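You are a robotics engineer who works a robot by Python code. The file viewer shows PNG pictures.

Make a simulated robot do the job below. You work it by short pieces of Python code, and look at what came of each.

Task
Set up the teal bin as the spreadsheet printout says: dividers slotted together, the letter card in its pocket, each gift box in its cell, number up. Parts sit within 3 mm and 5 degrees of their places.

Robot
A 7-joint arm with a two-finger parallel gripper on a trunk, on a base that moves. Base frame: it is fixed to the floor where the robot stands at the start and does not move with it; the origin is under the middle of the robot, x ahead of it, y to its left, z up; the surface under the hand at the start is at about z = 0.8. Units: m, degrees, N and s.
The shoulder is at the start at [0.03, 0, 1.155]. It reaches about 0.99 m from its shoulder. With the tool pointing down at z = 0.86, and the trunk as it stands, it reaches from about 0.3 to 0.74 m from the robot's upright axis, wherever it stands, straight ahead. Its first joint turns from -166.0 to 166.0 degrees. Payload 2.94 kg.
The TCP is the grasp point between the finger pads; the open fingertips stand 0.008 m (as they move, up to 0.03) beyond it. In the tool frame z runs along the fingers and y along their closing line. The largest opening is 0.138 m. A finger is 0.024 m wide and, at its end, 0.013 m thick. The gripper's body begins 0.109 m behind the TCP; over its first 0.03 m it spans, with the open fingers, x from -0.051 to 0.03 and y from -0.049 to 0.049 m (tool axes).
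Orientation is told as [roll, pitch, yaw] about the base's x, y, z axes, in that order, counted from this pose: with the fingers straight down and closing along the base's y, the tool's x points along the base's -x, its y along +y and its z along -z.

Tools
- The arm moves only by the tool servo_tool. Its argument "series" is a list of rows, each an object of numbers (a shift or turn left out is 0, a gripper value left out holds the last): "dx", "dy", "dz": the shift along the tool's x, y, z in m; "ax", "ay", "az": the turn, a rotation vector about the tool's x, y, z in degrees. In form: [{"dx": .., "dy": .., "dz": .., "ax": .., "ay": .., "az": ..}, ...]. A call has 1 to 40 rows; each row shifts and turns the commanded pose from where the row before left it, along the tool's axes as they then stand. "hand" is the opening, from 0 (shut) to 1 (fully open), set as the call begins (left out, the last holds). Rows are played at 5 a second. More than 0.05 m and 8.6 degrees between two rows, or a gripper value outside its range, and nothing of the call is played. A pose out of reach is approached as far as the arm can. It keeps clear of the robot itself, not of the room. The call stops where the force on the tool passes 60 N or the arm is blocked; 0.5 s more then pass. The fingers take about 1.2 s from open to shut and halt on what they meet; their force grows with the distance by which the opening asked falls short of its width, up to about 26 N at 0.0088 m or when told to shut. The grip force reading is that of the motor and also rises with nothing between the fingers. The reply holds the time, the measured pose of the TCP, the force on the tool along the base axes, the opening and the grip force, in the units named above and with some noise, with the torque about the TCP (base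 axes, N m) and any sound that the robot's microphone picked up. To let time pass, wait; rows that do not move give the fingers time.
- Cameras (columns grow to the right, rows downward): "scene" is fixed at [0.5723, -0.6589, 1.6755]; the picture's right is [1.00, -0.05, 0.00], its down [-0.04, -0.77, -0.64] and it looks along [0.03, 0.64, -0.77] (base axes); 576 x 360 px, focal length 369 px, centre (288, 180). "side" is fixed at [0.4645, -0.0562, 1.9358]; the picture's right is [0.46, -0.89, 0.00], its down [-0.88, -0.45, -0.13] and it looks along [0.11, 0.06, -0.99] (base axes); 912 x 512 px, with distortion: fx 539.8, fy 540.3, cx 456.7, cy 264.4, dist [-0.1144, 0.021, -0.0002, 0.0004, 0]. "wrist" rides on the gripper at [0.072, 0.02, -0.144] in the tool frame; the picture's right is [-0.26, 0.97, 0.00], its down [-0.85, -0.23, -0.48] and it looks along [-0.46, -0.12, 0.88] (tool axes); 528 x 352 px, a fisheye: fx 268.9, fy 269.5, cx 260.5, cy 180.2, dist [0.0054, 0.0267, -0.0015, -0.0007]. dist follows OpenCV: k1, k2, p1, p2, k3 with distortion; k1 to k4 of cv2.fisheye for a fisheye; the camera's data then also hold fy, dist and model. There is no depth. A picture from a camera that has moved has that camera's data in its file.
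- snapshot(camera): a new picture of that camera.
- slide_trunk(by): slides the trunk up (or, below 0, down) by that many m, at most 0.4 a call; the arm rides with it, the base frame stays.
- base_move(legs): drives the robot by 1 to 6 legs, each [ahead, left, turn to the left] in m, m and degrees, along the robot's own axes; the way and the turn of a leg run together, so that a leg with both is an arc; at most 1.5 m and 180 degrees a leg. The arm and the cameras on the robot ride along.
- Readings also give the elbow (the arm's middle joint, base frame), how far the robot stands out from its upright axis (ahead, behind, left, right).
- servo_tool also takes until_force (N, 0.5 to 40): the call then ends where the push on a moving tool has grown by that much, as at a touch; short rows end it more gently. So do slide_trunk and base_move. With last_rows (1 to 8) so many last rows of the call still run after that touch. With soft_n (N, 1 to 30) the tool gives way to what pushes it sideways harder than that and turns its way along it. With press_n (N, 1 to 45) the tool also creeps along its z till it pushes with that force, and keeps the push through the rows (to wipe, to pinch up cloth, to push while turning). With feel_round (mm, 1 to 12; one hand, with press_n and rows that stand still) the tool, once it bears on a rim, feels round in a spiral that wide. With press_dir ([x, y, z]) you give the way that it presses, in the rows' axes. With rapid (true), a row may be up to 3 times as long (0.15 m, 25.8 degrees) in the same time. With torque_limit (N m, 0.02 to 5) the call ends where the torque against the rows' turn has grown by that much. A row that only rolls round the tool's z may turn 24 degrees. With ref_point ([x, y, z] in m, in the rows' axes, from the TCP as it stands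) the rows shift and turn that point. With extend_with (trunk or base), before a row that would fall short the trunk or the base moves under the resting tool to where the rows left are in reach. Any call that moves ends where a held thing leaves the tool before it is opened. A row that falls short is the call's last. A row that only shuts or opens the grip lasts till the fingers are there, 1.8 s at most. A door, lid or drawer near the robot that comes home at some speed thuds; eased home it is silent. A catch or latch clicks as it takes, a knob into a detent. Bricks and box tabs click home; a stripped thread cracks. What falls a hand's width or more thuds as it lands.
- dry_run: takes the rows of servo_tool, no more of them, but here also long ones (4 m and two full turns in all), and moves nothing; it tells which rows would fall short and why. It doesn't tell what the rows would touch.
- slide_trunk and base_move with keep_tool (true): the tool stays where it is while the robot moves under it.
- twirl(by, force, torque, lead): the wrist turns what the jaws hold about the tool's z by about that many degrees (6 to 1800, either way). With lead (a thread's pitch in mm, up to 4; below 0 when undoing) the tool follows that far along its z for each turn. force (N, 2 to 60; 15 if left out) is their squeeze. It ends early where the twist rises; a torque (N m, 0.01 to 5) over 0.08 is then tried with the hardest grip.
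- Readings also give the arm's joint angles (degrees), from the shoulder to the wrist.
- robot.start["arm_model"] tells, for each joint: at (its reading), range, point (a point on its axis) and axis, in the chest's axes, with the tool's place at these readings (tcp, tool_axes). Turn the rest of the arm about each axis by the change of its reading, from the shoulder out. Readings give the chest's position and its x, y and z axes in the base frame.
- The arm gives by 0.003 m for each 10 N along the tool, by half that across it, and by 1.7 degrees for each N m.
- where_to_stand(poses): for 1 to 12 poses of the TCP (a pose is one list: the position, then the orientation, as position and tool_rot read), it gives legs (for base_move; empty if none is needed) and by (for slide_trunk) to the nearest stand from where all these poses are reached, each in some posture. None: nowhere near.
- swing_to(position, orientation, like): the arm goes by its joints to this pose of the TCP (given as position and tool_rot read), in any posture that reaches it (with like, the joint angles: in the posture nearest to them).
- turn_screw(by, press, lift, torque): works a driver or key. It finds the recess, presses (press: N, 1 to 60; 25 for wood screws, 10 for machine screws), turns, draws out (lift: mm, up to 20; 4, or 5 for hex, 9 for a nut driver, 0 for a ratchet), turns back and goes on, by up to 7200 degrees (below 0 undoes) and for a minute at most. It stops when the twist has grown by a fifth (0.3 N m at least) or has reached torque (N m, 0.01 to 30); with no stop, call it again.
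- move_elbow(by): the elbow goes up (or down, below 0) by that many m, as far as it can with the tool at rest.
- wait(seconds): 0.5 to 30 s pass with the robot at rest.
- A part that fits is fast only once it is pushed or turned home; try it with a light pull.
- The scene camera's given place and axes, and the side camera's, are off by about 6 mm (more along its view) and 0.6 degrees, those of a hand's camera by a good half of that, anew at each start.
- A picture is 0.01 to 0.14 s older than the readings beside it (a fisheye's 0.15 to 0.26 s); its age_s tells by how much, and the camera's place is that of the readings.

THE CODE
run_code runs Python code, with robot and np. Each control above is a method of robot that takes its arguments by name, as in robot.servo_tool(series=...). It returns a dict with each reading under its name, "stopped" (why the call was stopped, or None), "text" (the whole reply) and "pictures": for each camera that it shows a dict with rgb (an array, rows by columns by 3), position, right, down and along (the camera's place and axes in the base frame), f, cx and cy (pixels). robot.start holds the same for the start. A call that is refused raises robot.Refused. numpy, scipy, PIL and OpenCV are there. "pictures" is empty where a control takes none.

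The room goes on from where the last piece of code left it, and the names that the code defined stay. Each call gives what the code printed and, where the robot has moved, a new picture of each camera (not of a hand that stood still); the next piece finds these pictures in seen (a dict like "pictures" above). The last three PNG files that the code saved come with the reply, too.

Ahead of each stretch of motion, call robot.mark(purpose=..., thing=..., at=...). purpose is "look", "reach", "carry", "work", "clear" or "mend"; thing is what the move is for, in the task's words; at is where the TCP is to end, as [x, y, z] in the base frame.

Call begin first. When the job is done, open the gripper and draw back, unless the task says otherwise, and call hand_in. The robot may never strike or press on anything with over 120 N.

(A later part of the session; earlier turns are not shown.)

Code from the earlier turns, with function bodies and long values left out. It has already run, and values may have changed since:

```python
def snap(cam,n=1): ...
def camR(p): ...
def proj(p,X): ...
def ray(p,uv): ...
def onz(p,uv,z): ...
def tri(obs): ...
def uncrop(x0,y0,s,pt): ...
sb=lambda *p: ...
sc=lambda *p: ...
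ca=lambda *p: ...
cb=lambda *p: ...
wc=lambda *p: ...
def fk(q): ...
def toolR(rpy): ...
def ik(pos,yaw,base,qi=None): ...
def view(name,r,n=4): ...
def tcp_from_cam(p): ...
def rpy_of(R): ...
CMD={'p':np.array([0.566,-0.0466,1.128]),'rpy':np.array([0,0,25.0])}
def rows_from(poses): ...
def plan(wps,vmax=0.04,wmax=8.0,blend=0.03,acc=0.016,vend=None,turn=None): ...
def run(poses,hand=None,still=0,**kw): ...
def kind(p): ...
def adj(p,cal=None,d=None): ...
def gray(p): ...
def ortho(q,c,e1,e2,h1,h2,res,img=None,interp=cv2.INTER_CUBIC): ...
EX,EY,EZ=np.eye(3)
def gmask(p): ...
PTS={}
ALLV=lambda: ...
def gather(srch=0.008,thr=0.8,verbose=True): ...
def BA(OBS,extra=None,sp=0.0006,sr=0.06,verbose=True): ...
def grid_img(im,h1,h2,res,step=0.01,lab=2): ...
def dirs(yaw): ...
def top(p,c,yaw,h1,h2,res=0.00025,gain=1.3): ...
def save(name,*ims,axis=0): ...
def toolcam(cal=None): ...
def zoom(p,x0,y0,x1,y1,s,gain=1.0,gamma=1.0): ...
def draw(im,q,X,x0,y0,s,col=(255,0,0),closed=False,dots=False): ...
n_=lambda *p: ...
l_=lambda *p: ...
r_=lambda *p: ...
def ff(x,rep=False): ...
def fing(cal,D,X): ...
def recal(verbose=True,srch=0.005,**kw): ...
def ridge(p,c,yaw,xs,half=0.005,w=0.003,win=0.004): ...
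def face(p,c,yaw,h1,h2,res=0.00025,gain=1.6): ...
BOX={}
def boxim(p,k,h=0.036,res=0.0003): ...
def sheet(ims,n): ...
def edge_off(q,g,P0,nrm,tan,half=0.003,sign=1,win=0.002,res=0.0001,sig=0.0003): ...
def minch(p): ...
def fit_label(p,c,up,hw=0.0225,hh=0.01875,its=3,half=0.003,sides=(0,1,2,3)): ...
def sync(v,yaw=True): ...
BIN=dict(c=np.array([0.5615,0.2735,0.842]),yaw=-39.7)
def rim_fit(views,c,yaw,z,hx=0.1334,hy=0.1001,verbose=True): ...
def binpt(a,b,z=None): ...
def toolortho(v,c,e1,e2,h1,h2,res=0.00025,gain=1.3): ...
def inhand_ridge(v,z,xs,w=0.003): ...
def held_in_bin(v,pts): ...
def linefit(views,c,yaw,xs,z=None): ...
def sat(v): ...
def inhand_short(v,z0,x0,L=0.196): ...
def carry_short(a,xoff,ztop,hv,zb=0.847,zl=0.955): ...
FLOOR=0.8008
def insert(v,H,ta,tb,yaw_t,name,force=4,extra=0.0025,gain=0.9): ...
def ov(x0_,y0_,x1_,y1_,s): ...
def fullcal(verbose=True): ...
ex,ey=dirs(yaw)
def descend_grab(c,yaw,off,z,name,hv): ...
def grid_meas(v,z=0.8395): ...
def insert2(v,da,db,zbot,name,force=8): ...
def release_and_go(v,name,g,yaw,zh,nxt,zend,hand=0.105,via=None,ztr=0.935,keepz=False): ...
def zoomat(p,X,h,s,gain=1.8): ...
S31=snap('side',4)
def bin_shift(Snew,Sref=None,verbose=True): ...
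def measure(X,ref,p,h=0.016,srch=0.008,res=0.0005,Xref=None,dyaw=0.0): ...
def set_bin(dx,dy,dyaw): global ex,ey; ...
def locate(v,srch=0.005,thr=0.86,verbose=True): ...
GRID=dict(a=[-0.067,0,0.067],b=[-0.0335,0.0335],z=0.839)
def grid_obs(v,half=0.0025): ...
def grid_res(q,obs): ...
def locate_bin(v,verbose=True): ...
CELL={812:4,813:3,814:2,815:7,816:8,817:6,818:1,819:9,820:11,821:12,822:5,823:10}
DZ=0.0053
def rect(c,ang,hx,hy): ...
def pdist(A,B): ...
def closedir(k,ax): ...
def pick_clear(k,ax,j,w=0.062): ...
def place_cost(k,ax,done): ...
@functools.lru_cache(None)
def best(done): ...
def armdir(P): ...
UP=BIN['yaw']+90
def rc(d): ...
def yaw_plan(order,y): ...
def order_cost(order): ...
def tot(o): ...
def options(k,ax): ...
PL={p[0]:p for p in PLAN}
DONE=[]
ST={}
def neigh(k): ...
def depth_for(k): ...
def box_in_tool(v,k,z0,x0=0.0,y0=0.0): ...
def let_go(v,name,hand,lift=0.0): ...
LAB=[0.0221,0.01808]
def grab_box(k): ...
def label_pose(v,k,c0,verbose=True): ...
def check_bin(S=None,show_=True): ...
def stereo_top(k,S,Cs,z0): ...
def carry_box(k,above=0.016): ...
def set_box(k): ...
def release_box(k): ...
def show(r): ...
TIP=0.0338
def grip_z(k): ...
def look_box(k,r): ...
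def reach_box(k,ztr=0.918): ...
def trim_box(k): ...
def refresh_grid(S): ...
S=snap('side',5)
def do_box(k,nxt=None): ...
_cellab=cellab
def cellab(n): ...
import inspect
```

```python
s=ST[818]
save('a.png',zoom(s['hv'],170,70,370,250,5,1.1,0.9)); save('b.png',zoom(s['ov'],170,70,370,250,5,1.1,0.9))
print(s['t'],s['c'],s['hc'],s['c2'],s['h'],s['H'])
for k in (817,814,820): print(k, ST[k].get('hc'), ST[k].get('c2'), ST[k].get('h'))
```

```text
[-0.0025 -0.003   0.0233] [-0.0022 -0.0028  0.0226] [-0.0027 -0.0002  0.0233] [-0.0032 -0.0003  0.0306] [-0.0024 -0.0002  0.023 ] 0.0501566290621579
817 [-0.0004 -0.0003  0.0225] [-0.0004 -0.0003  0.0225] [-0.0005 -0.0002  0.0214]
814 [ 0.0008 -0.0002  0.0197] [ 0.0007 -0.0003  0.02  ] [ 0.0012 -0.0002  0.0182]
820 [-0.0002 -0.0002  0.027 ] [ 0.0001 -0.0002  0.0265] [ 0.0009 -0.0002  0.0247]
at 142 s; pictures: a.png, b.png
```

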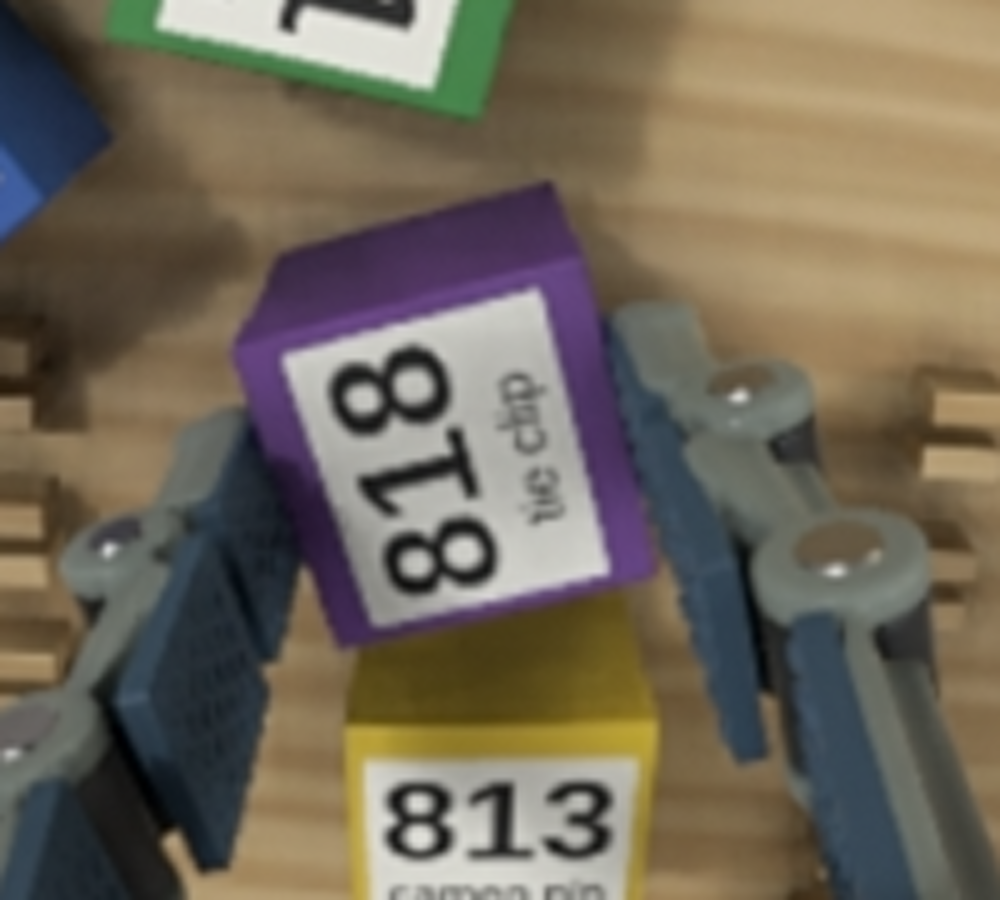

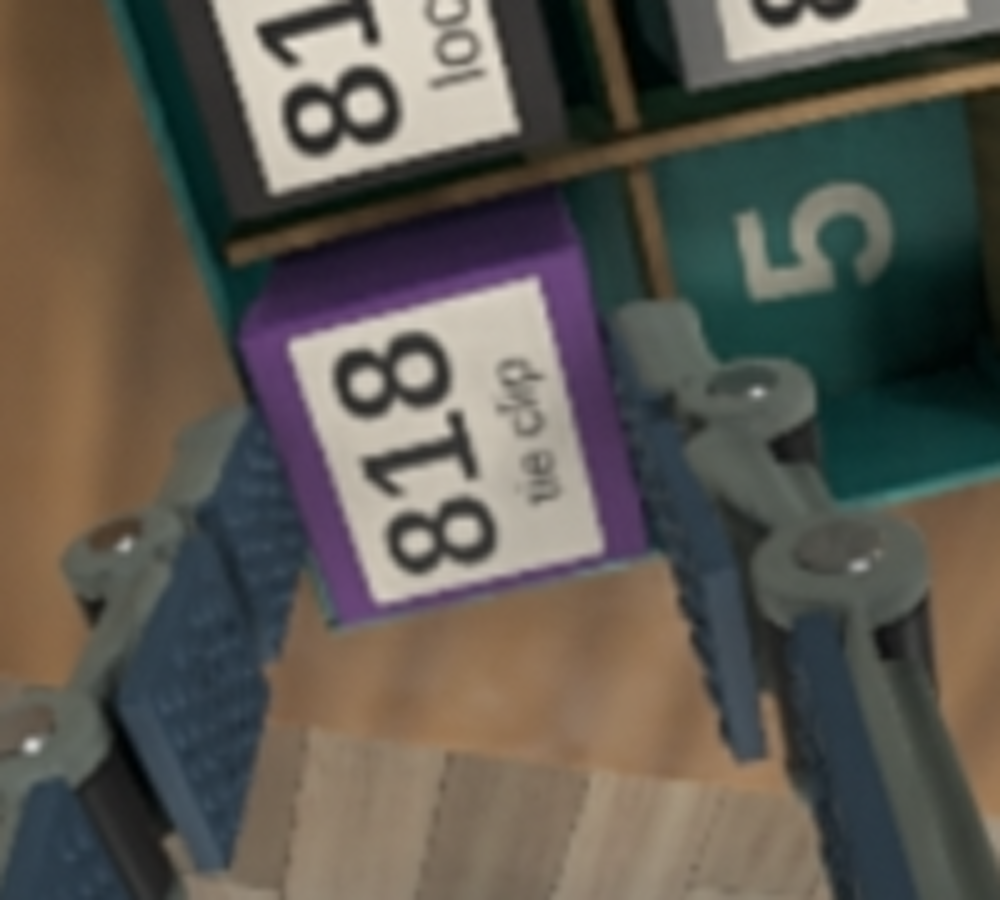

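```python
from scipy.optimize import least_squares
from scipy.spatial.transform import Rotation as Rot
print(LAB)
def pose6(v,k,c0):
    q=toolcam(); g=minch(v); up=-(BOX[k]['up']-PL[k][2])+180; up=round(up/90)*90.0
    hw,hh=LAB; c=np.array(c0,float); R=np.eye(3); eu0,el0=dirs(up)
    for it in range(5):
        A=[];b=[]; eu=R@eu0; el=R@el0; nz=R@EZ
        for (n,h,t,L) in [(eu,hh,el,hw),(-eu,hh,el,hw),(el,hw,eu,hh),(-el,hw,eu,hh)]:
            for s_ in np.linspace(-0.88,0.88,15)*L:
                rel=n*h+t*s_; o,st=edge_off(q,g,c+rel,n,t,half=0.002 if it==0 else 0.001,sign=-1,win=0.0012)
                if np.isfinite(o) and st>8:
                    ray=c+rel-q['position']; m=np.cross(ray,t); m=m/(m@n)
                    A.append(np.r_[m,np.cross(rel,m)]); b.append(o)
        A=np.array(A); b=np.array(b); w=np.ones(len(b))
        for j in range(8):
            x=np.linalg.lstsq(A*w[:,None],b*w,rcond=None)[0]; e=b-A@x; w=1/np.sqrt(1+(e/0.00015)**2)
        c+=x[:3]; R=Rot.from_rotvec(x[3:]).as_matrix()@R
    return np.round(c*1000,1),np.round(np.degrees(Rot.from_matrix(R).as_rotvec()),1),round(np.median(abs(e))*1000,3)
print('grip',pose6(s['hv'],818,s['hc'])); print('now',pose6(s['ov'],818,s['c2']))
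v2=snap('wrist',4); print('again',pose6(v2,818,s['c2']))
for k in (817,814): print(k,pose6(ST[k]['hv'],k,ST[k]['hc']),pose6(ST[k]['ov'],k,ST[k]['c2']))
sc=snap('scene',4); save('a.png',zoom(sc,225,50,305,140,10,1.3,0.8))
```

```text
[0.0221, 0.01808]
grip (array([-3.1, -0.3, 24.3]), array([-0. , -1.3, -0.2]), np.float64(0.029))
now (array([-3.1, -0.3, 30.5]), array([-0.3,  0. , -0. ]), np.float64(0.029))
again (array([-3.1, -0.3, 30.5]), array([-0.3,  0. , -0. ]), np.float64(0.029))
817 (array([-0.8, -0.4, 23.4]), array([-0.6, -1.4, -0.2]), np.float64(0.046)) (array([-0.9, -0.5, 23.7]), array([-0.6, -1.5, -0.2]), np.float64(0.032))
814 (array([ 0.6, -0.3, 20.2]), array([-0.4, -1.9, -0.3]), np.float64(0.029)) (array([ 0.6, -0.3, 20.4]), array([-0.3, -2.1, -0.3]), np.float64(0.038))
at 142 s; pictures: a.png
```

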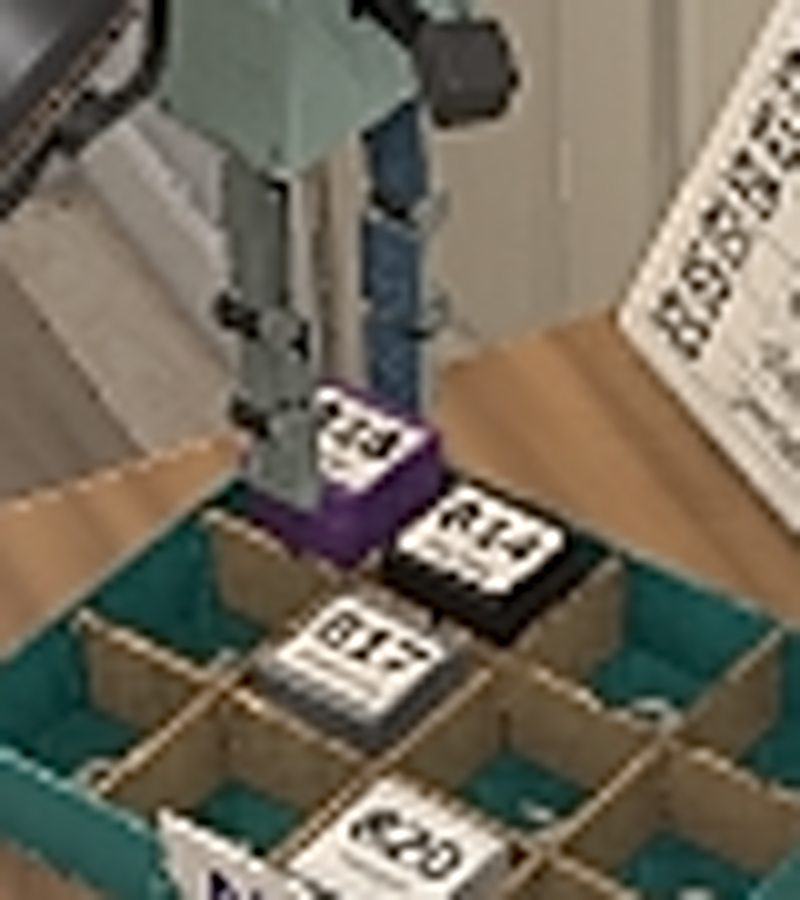

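```python
s=ST[818]; s['h']=np.array([-0.0028,-0.0002,0.0296])
hb=held_in_bin(s['ov'],[s['h'],s['h']+[0,0,s['H']]]); s['err']=hb[1,:2]-np.array(cellab(1))*1000; s['zb']=hb[1,2]/1000; print(hb,s['err'],neigh(818))
w=set_box(818)
print(pose6(w,818,s['c2']))
save('c.png',zoom(w,100,40,430,300,3,1.2,0.9))
```

```text
[[-96.59  69.93 863.17]
 [-97.16  70.03 813.02]] [2.5997 3.03  ] (np.float64(0.8415308232763167), [])
sync: true [0.5327 0.383  0.8927] [ -0.11  -0.66 140.18] minus cmd [ 4.8 -0.3  2.8]
down 12.1 16.6
{'stopped': None, 'clock': 143.4, 'position': [0.5284, 0.3842, 0.8817], 'tool_rot': [0.0, -0.4, 140.2], 'ft_force': [-0.4, 0.2, -0.7], 'gripper_width': 0.0494, 'grip_force': 12.9, 'joint angles': [-22.6, 70.3, 42.3, 52.0, -42.1, 70.0, -58.3]} []
7 rows; cmd [0.5297 0.3825 0.8806] [  0.       0.     140.4275] camtcp None None
818 set n 43 d [ 0.48 -1.94 -1.19] [-0.01  0.02 -0.01] tcp [0.5293 0.3818 0.8798] [  0.09  -0.37 140.42] {'a0': -0.12, 'a1': 0.23, 'b0': 0.04, 'b1': -0.26, 'ra-1': 1.47, 'rb+1': 0.34, 'rb-1': 1.15}
set: off centre [ 1.1697 -0.35  ] bottom z 800.1
(array([-3.1, -0.3, 30.5]), array([-0.4, -0. , -0.1]), np.float64(0.03))
at 143 s; pictures: scene, wrist, side, c.png
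```

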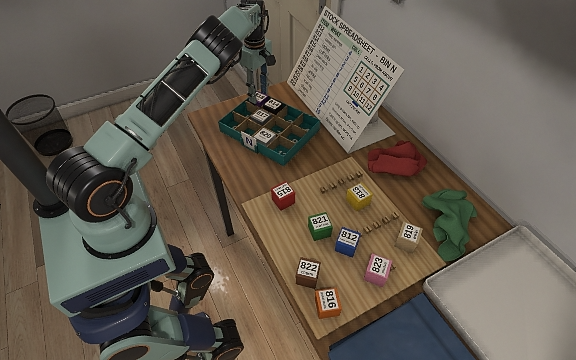

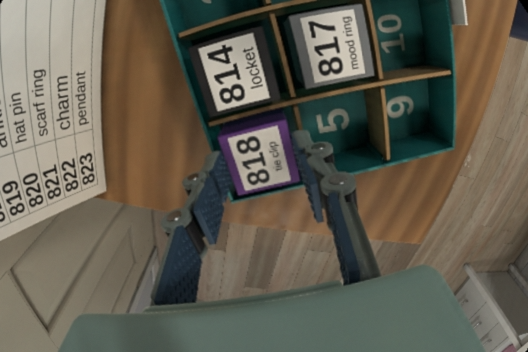

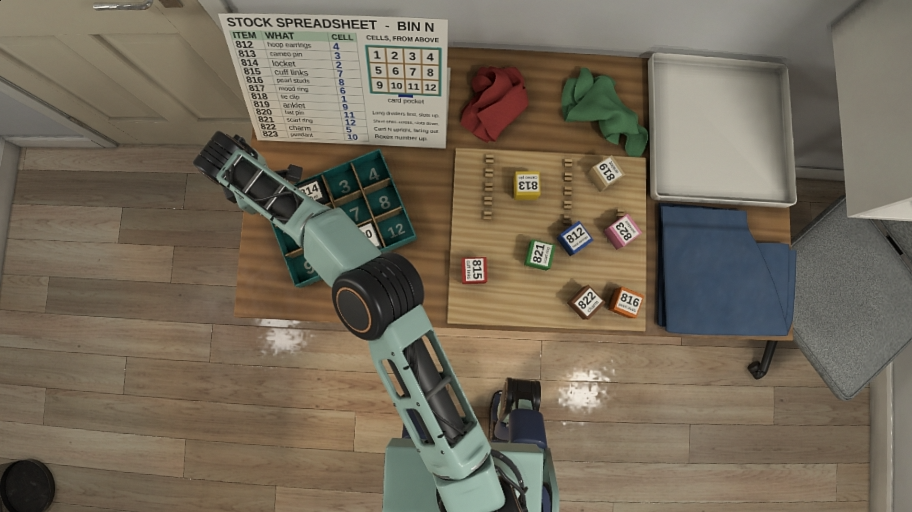

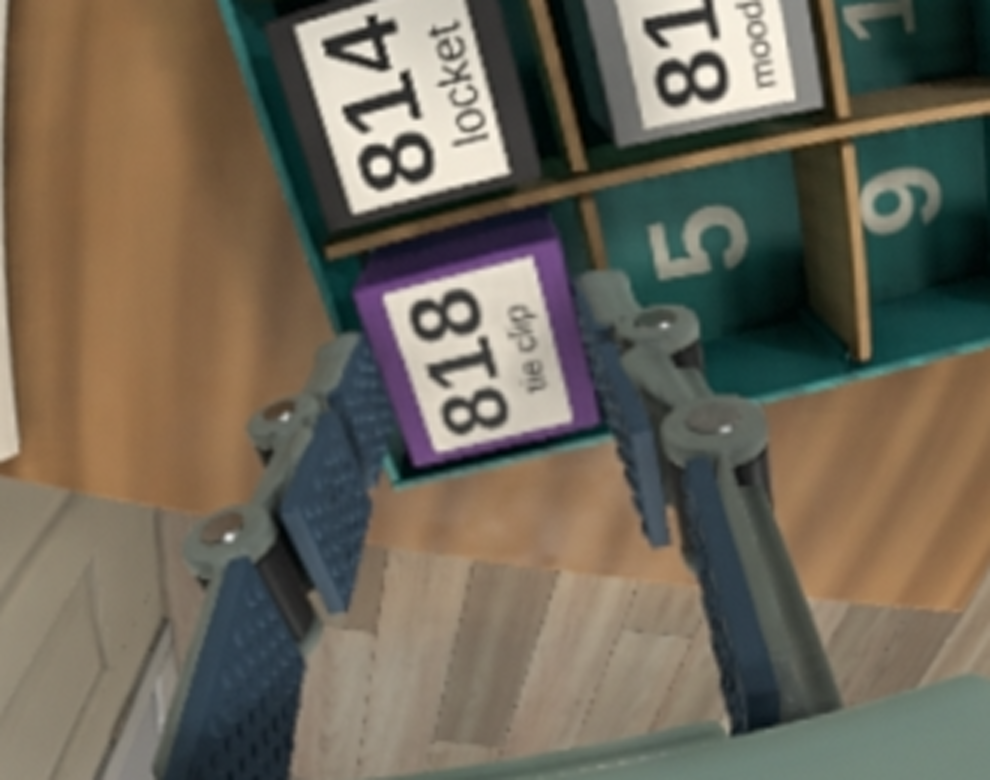

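```python
D0=list(DONE); DONE.append(818)
for k in (823,819,812,822,821,816,813,815):
    zo,nb=neigh(k); print(k,PL[k][1],'top',np.round(BOX[k]['c'],4),'H',round((BOX[k]['c'][2]-FLOOR-DZ)*1000,1),'zo',round(zo,4),nb,'gz',round(grip_z(k)*1000,1)); DONE.append(k)
DONE[:]=D0
b=BOX[823]
rows=rows_from([(CMD['p']+[0,0,0.04],CMD['rpy']),(np.r_[b['c'][:2],0.92],np.array([0,0,PL[823][2]])),(np.r_[b['c'][:2],0.877],np.array([0,0,PL[823][2]]))])
print(robot.dry_run(series=rows)['text'])
```

```text
823 x top [ 0.8075 -0.272   0.8585] H 52.4 zo 0.839 [820] gz 21.1
819 y top [ 0.9045 -0.1874  0.8588] H 52.7 zo 0.8415 [] gz 23.4
812 y top [ 0.7484 -0.1894  0.8522] H 46.1 zo 0.8415 [] gz 24.5
822 x top [ 0.6394 -0.2678  0.8561] H 50.0 zo 0.8415 [817] gz 24.5
821 y top [ 0.6832 -0.1392  0.854 ] H 47.9 zo 0.8415 [] gz 24.5
816 x top [ 0.6779 -0.3432  0.8522] H 46.1 zo 0.8415 [] gz 24.5
813 y top [ 0.8028 -0.0496  0.8544] H 48.3 zo 0.8415 [] gz 24.5
815 x top [ 0.5916 -0.034   0.8578] H 51.7 zo 0.839 [816, 817] gz 21.8
every row is in reach
at 143 s; pictures: scene, wrist, side
```

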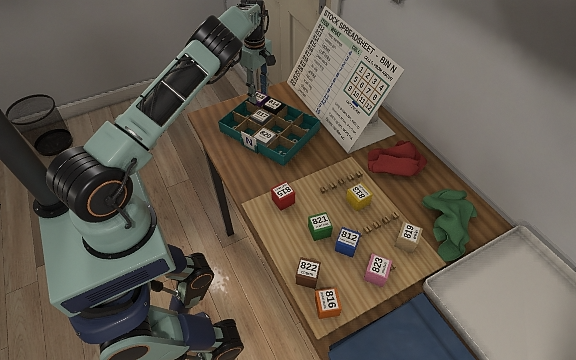

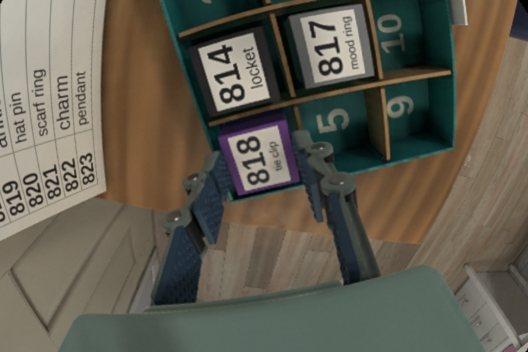

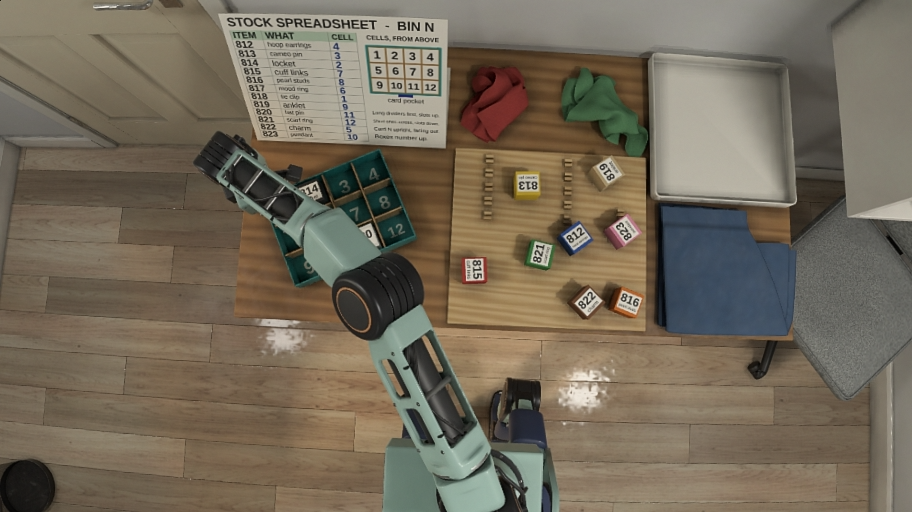

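```python
def grip_z(k):
    zo,nb=neigh(k); return float(min(zo+TIP+0.0015-(BOX[k]['c'][2]-DZ),0.0225))
def grab_box(k):
    r=run([],hand=0.307,still=1)
    v=view('held %d'%k,r,3); locate(v); s=ST[k]
    c,a,n,e=box_in_tool(v,k,s['t'][2],s['t'][0],0); print('held: label',np.round(c*1000,1),round(a,1),n,round(e,2))
    s.update(hv=v,hc=c,ha=a); return v
release_box(818)
v=reach_box(823); check_bin(); save('a.png',zoom(v,100,40,430,300,3,1.1,0.9))
```

```text
{'stopped': None, 'clock': 143.9, 'position': [0.5285, 0.3841, 0.8816], 'tool_rot': [0.0, -0.4, 140.2], 'ft_force': [0.2, -0.5, 0.2], 'gripper_width': 0.0576, 'grip_force': 0.1, 'joint angles': [-22.6, 70.3, 42.3, 52.0, -42.1, 70.0, -58.3]} ['mean force: [-0.16, 0.1, -0.16]']
1 rows; cmd [0.5295 0.3821 0.8806] [  0.       0.     140.4275] camtcp None None
{'stopped': None, 'clock': 148.8, 'position': [0.8059, -0.2705, 0.8767], 'tool_rot': [-0.1, -0.1, 152.5], 'ft_force': [0.0, 0.3, 0.2], 'gripper_width': 0.0647, 'grip_force': 0.1, 'joint angles': [59.2, 58.3, 46.0, 86.0, -47.2, 56.5, -127.4]} ['mean force: [-0.12, 0.17, 0.03]']
24 rows; cmd [ 0.8075 -0.272   0.8796] [  0.       0.     152.9558] camtcp None None
at 823 ['b812', 'b813', 'b816', 'b819'] rms 0.06 d [ 0.75 -0.9  -0.12] [-0.059  0.004 -0.092] tcp [ 0.8062 -0.2718  0.8762] [  0.1   -0.22 152.66]
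box in tool: model [ 1.3 -0.4 17.7] label [ 1.1 -0.6 17.8] -0.3 36 0.03 planned z 21.1
placed (da,db,turn,fit) {817: (0.2, -0.8, -0.5, 0.08), 814: (-1.8, -0.4, -1.4, 0.1), 820: (0.2, 0.6, -0.1, 0.08), 818: (2.4, -0.2, 0.0, 0.11)}
grid {'a0': -0.9, 'a1': -0.5, 'a2': -0.9, 'b0': 0.2, 'b1': 0.0, 'ra+1': 0.4, 'ra-1': -0.2, 'rb+1': 0.1, 'rb-1': -0.4}
at 149 s; pictures: scene, wrist, side, b.png, a.png
```

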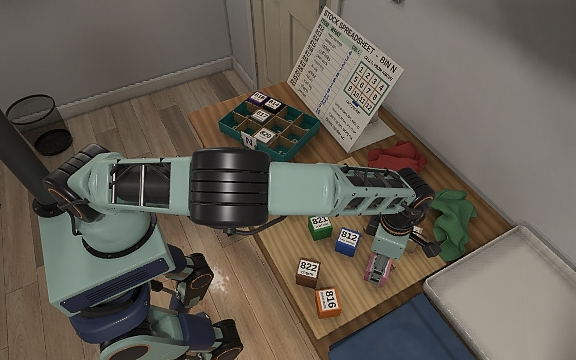

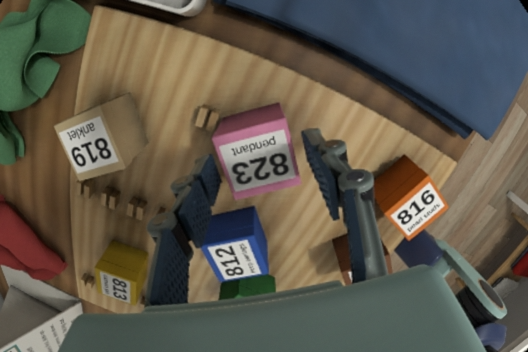

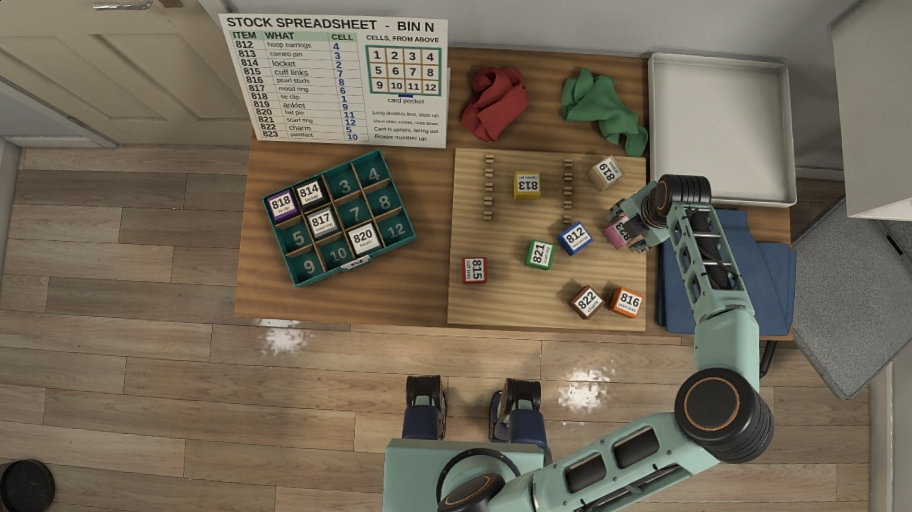

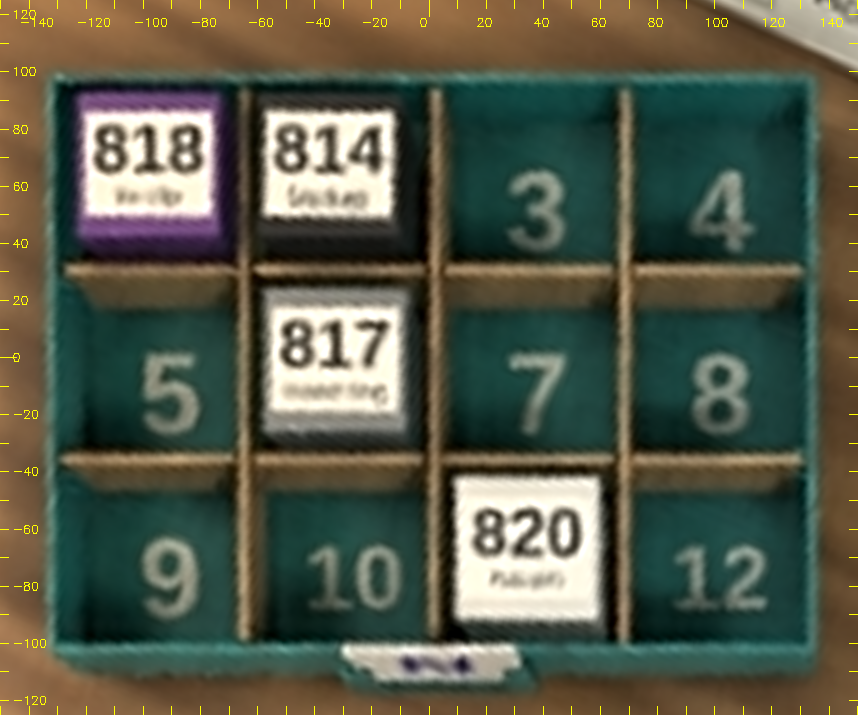

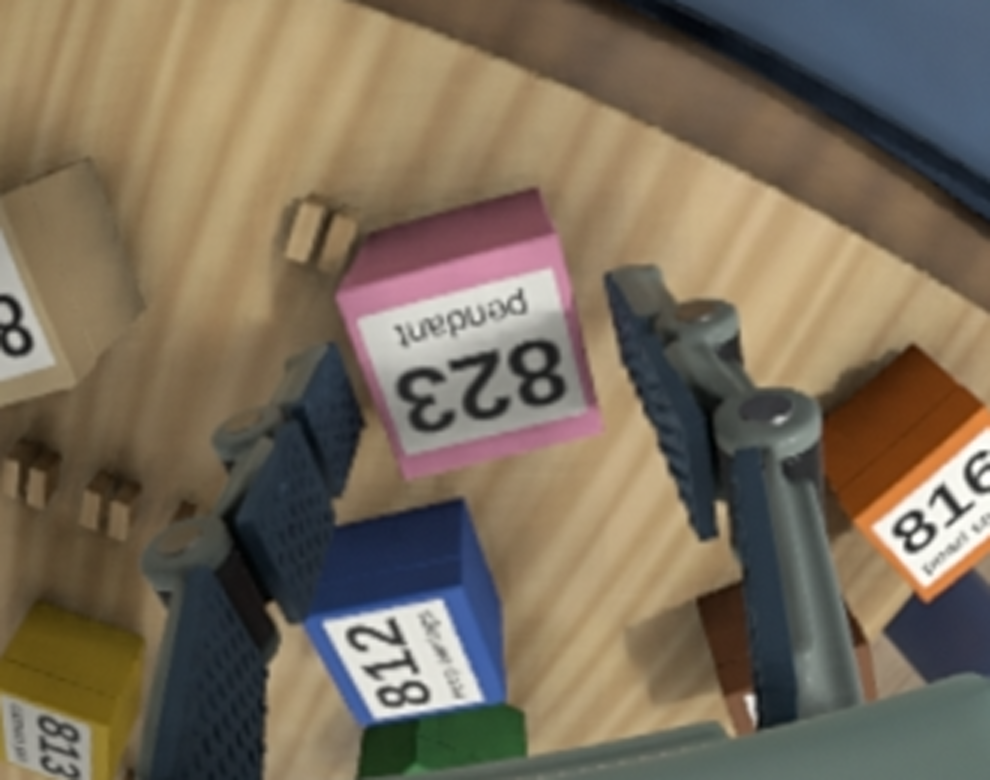

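```python
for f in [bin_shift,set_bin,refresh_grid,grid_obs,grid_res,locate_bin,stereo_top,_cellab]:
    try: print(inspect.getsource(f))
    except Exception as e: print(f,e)
print(BIN,GRID)
S=snap('side',8); S['name']='chk'
print(bin_shift(S))
```

```text
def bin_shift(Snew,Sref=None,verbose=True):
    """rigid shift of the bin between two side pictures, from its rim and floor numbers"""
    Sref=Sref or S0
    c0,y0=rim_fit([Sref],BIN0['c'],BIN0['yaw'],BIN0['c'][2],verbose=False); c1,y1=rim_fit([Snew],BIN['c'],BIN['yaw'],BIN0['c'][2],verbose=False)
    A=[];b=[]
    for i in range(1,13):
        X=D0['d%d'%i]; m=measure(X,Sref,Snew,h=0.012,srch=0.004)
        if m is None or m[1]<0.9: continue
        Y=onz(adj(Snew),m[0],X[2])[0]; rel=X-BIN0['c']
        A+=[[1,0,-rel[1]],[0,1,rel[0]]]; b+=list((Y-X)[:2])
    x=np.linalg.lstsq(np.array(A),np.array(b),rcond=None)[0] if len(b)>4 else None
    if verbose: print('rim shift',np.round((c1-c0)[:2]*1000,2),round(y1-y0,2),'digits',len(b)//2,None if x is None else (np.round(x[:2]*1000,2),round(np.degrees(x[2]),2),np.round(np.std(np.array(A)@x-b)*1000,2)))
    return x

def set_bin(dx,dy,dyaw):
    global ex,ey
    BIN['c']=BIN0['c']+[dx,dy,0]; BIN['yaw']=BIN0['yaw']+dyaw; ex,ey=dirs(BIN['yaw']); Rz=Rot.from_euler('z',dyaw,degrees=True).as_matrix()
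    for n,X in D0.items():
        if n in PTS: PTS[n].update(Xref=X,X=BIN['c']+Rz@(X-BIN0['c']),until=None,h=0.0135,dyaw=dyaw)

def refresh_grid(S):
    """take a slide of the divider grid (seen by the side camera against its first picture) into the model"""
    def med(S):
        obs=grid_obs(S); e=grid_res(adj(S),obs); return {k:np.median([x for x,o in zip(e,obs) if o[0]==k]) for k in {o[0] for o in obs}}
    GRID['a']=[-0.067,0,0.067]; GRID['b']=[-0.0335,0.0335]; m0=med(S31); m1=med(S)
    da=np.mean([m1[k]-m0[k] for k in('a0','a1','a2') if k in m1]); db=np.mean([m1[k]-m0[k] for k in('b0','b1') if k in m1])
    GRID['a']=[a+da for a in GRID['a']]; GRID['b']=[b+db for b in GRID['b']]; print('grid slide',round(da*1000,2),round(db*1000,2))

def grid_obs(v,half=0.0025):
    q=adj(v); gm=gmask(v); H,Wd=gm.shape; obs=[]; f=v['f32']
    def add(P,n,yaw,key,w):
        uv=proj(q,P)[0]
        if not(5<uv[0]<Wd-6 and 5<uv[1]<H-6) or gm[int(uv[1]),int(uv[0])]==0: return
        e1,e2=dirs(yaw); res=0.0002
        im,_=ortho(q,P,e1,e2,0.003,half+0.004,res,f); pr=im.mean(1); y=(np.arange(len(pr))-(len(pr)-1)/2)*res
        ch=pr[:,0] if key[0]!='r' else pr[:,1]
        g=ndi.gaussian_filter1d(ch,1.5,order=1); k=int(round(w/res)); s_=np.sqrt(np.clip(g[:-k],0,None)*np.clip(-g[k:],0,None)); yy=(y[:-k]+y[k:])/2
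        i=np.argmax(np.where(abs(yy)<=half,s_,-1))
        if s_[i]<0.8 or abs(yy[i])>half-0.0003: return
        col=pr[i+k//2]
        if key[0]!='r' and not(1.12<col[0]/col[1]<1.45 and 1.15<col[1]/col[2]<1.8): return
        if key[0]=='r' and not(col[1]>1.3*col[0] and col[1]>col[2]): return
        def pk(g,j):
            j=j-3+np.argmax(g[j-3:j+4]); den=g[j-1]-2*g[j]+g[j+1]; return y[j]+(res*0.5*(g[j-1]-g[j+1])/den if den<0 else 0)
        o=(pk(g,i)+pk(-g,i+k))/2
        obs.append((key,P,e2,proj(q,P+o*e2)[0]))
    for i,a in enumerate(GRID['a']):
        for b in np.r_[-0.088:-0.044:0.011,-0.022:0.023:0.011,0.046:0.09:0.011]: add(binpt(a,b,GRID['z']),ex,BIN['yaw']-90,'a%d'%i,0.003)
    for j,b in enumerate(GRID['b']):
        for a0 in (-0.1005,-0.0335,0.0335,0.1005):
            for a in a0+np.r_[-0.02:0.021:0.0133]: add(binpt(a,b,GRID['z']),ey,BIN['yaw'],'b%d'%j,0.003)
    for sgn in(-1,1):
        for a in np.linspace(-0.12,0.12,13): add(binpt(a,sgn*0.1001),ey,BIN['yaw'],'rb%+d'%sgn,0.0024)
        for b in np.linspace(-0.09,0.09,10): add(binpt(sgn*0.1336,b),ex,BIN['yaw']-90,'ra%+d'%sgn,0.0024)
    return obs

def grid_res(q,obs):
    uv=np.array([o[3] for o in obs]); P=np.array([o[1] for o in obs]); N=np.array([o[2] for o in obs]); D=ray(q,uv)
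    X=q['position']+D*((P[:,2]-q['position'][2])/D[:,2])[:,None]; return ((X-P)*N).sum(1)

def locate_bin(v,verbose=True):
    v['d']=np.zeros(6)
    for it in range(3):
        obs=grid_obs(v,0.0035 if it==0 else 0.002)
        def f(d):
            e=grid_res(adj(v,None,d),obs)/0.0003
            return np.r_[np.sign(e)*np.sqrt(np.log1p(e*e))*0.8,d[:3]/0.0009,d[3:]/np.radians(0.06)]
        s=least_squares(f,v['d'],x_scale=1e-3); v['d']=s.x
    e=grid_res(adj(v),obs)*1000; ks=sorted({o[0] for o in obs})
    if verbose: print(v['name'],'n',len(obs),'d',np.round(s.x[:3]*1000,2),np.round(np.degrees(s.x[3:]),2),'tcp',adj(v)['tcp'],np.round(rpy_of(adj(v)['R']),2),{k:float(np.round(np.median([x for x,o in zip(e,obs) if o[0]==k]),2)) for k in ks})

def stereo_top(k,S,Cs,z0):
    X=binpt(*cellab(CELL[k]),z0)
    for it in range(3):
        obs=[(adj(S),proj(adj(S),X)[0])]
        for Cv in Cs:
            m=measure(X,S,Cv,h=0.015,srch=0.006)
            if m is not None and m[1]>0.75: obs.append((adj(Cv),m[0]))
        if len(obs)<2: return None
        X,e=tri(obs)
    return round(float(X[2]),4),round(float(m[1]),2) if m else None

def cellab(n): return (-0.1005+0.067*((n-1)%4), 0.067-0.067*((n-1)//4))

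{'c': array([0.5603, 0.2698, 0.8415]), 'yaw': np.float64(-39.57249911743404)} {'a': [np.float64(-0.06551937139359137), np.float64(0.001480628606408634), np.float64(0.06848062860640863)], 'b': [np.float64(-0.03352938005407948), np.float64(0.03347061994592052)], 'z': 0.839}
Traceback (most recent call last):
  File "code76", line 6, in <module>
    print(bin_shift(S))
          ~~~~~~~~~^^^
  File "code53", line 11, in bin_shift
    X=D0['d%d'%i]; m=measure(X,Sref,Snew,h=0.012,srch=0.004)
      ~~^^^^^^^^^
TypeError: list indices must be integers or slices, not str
at 149 s; pictures: none, as the robot has not moved
```

```python
print({n:list(p.keys()) for n,p in PTS.items()})
D0={n:PTS[n]['Xref'] for n in PTS if 'Xref' in PTS[n]}; print(D0.keys())
import types,dis
mine={'s','w','v','v2','b','rows','sc','S','f','k','hb','zo','nb'}
def gl(co):
    out={i.argval for i in dis.get_instructions(co) if i.opname=='LOAD_GLOBAL'}
    for c in co.co_consts:
        if isinstance(c,types.CodeType): out|=gl(c)
    return out
for n,fn in list(globals().items()):
    if isinstance(fn,types.FunctionType) and fn.__code__.co_filename.startswith('code'):
        u=gl(fn.__code__)&(mine|{'D0'})
        if u: print(n,u)
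```

```text
{'b812': ['X', 'grp', 'ref'], 'b813': ['X', 'grp', 'ref'], 'b815': ['X', 'grp', 'ref'], 'b816': ['X', 'grp', 'ref'], 'b819': ['X', 'grp', 'ref'], 'b821': ['X', 'grp', 'ref'], 'b822': ['X', 'grp', 'ref'], 'b823': ['X', 'grp', 'ref'], 'd1': ['X', 'grp', 'ref', 'h', 'until', 'Xref', 'dyaw'], 'd2': ['X', 'grp', 'ref', 'h', 'until', 'Xref', 'dyaw'], 'd3': ['X', 'grp', 'ref', 'h', 'until', 'Xref', 'dyaw'], 'd4': ['X', 'grp', 'ref', 'h', 'until', 'Xref', 'dyaw'], 'd5': ['X', 'grp', 'ref', 'h', 'until', 'Xref', 'dyaw'], 'd6': ['X', 'grp', 'ref', 'h', 'until', 'Xref', 'dyaw'], 'd7': ['X', 'grp', 'ref', 'h', 'until', 'Xref', 'dyaw'], 'd8': ['X', 'grp', 'ref', 'h', 'until', 'Xref', 'dyaw'], 'd9': ['X', 'grp', 'ref', 'h', 'until', 'Xref', 'dyaw'], 'd10': ['X', 'grp', 'ref', 'h', 'until', 'Xref', 'dyaw'], 'd11': ['X', 'grp', 'ref', 'h', 'until', 'Xref', 'dyaw'], 'd12': ['X', 'grp', 'ref', 'h', 'until', 'Xref', 'dyaw']}
dict_keys(['d1', 'd2', 'd3', 'd4', 'd5', 'd6', 'd7', 'd8', 'd9', 'd10', 'd11', 'd12'])
bin_shift {'D0'}
set_bin {'D0'}
at 149 s; pictures: none, as the robot has not moved
```

```python
S=snap('side',8); S['name']='chk'
print(bin_shift(S))
cr,yr=rim_fit([S],BIN['c'],BIN['yaw'],BIN['c'][2]); print('rim vs BIN (a,b,z)',np.round([(cr-BIN['c'])@ex*1000,(cr-BIN['c'])@ey*1000,(cr-BIN['c'])[2]*1000],2))
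obs=grid_obs(S); e=grid_res(adj(S),obs)*1000; print({k:(float(np.round(np.median([x for x,o in zip(e,obs) if o[0]==k]),2)),sum(o[0]==k for o in obs)) for k in sorted({o[0] for o in obs})})
obs=grid_obs(S31); e=grid_res(adj(S31),obs)*1000; print('S31',{k:(float(np.round(np.median([x for x,o in zip(e,obs) if o[0]==k]),2)),sum(o[0]==k for o in obs)) for k in sorted({o[0] for o in obs})})
Cs=snap('scene',8)
for k in DONE:
    c0=binpt(*_cellab(CELL[k]),BOX[k]['c'][2]-DZ)
    c,up,sz,e=fit_label(S,c0,BIN['yaw']+90,*((0.025,0.025) if k==820 else (0.0223,0.0181)))
    print(k,'from nominal',np.round([(c-c0)@ex*1000,(c-c0)@ey*1000],1),round(up-BIN['yaw']-90,1),np.round(sz,2),'z0',round(c0[2],4),stereo_top(k,S,[Cs],c0[2]))
save('a.png',top(S,binpt(-0.067,0.034,0.8415),BIN['yaw'],0.08,0.08,0.00018,1.3))
```

```text
rim shift [-0.87 -1.13] -0.05 digits 4 (array([-0.99, -0.94]), np.float64(-0.02), np.float64(0.08))
[-0.001  -0.0009 -0.0004]
rim [0.5602 0.2697 0.8416] -39.57 half 133.95 100.37 n 45 mad 0.14
rim vs BIN (a,b,z) [-0.02 -0.16  0.09]
{'a0': (-0.92, 9), 'a1': (-0.52, 9), 'a2': (-0.94, 5), 'b0': (0.23, 13), 'b1': (0.03, 15), 'ra+1': (0.33, 9), 'ra-1': (-0.25, 3), 'rb+1': (0.13, 6), 'rb-1': (-0.43, 10)}
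S31 {'a0': (-2.04, 6), 'a1': (-1.82, 1), 'b0': (0.22, 10), 'b1': (0.17, 10), 'ra+1': (0.34, 10), 'ra-1': (-0.24, 3), 'rb+1': (0.27, 12), 'rb-1': (-0.28, 13)}
817 from nominal [ 1.  -0.8] -0.5 [-0.03  0.34] z0 0.8486 (0.8483, 0.82)
814 from nominal [-1.  -0.4] -1.4 [0.06 0.02] z0 0.8509 (0.8507, 0.88)
820 from nominal [0.9 0.6] -0.1 [0.08 0.32] z0 0.8466 (0.8465, 0.87)
818 from nominal [ 3.2 -0.2] 0.0 [0.1  0.17] z0 0.851 (0.8502, 0.79)
at 149 s; pictures: a.png
```

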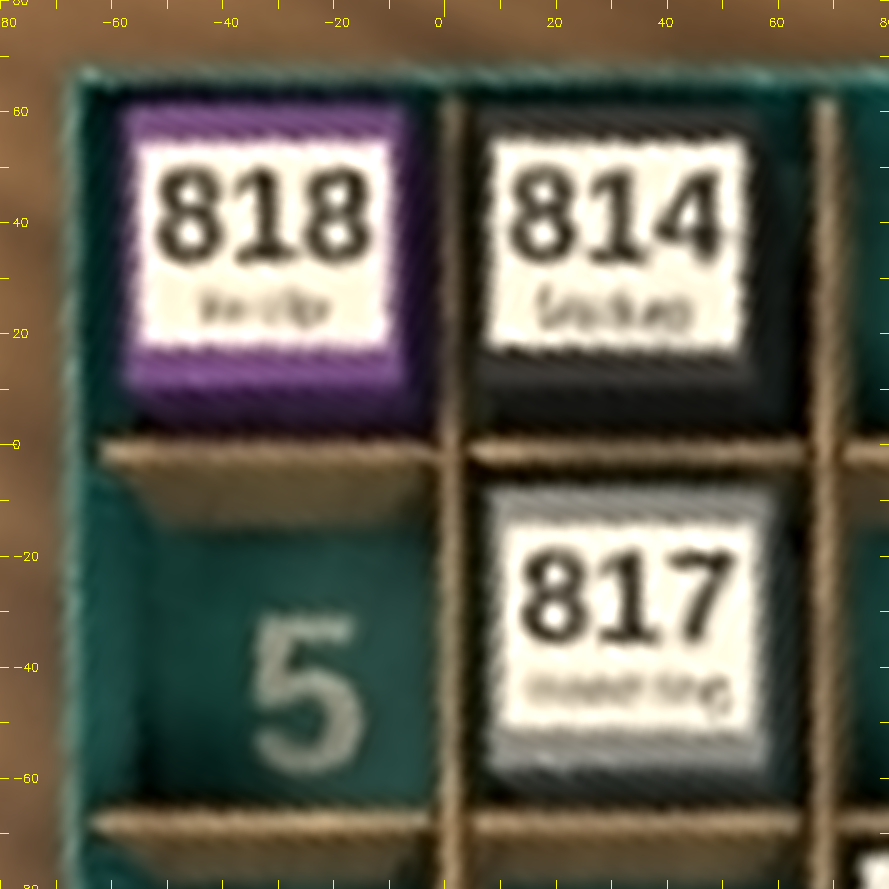

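```python
for k in DONE:
    s=ST[k]; sv=s.get('sv')
    print(k,PL[k][1],round(PL[k][3]),'h',np.round(s['h']*1000,1),'off',s.get('off'),'zb2',s.get('zb2'),'stop',s.get('stop'))
    if sv is not None:
        q=adj(sv); c6=pose6(sv,k,s['c2'])[0]/1000 if k!=820 else s['c2']
        X=q['tcp']+q['R']@c6; c0=binpt(*_cellab(CELL[k]),X[2]); print('   label from wrist, from nominal',np.round([(X-c0)@ex*1000,(X-c0)@ey*1000,X[2]*1000],1),'d',np.round(sv['d'][:3]*1000,1))
s=ST[818]; sv=s['sv']
save('a.png',top(sv,binpt(-0.067,0.034,0.840),BIN['yaw'],0.08,0.08,0.00018,1.3))
save('b.png',top(sv,binpt(-0.067,0.034,0.8505),BIN['yaw'],0.08,0.08,0.00018,1.3))
save('c.png',top(S,binpt(-0.067,0.034,0.8505),BIN['yaw'],0.08,0.08,0.00018,1.3))
c0=binpt(*_cellab(2),0.8508); c,up,sz,e=fit_label(sv,c0,BIN['yaw']+90,0.0221,0.0181); print('814 in the wrist view at 818 set',np.round([(c-c0)@ex*1000,(c-c0)@ey*1000],1),sz)
c0=binpt(*_cellab(6),0.8485); c,up,sz,e=fit_label(sv,c0,BIN['yaw']+90,0.0221,0.0181); print('817 in the wrist view at 818 set',np.round([(c-c0)@ex*1000,(c-c0)@ey*1000],1),sz)
```

```text
817 y -40 h [-0.5 -0.2 21.4] off None zb2 0.80371 stop None
   label from wrist, from nominal [  1.5  -1.1 849.2] d [-0.6 -0.3 -1.6]
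814 x 50 h [ 1.2 -0.2 18.2] off [-1.3  -0.72] zb2 0.80443 stop stopped in row 7: the force on the tool changed by as much as was asked; the commanded pose now lies on the row's line, as far along as the tool got
   label from wrist, from nominal [ -0.9  -0.3 852.3] d [-1.7 -1.1 -0.5]
820 x 50 h [ 0.9 -0.2 24.7] off [0.4597 1.54  ] zb2 0.80232 stop None
   label from wrist, from nominal [  1.5   2.  846.4] d [-0.1 -1.9 -2.4]
818 y 140 h [-2.8 -0.2 29.6] off [ 1.1697 -0.35  ] zb2 0.8001 stop None
   label from wrist, from nominal [  1.9  -0.2 849.4] d [ 0.5 -1.9 -1.2]
814 in the wrist view at 818 set [-0.8 -0.2] [-0.0565 -0.1564]
817 in the wrist view at 818 set [-0.2 -0.3] [-0.1534  1.1818]
at 149 s; pictures: a.png, b.png, c.png
```

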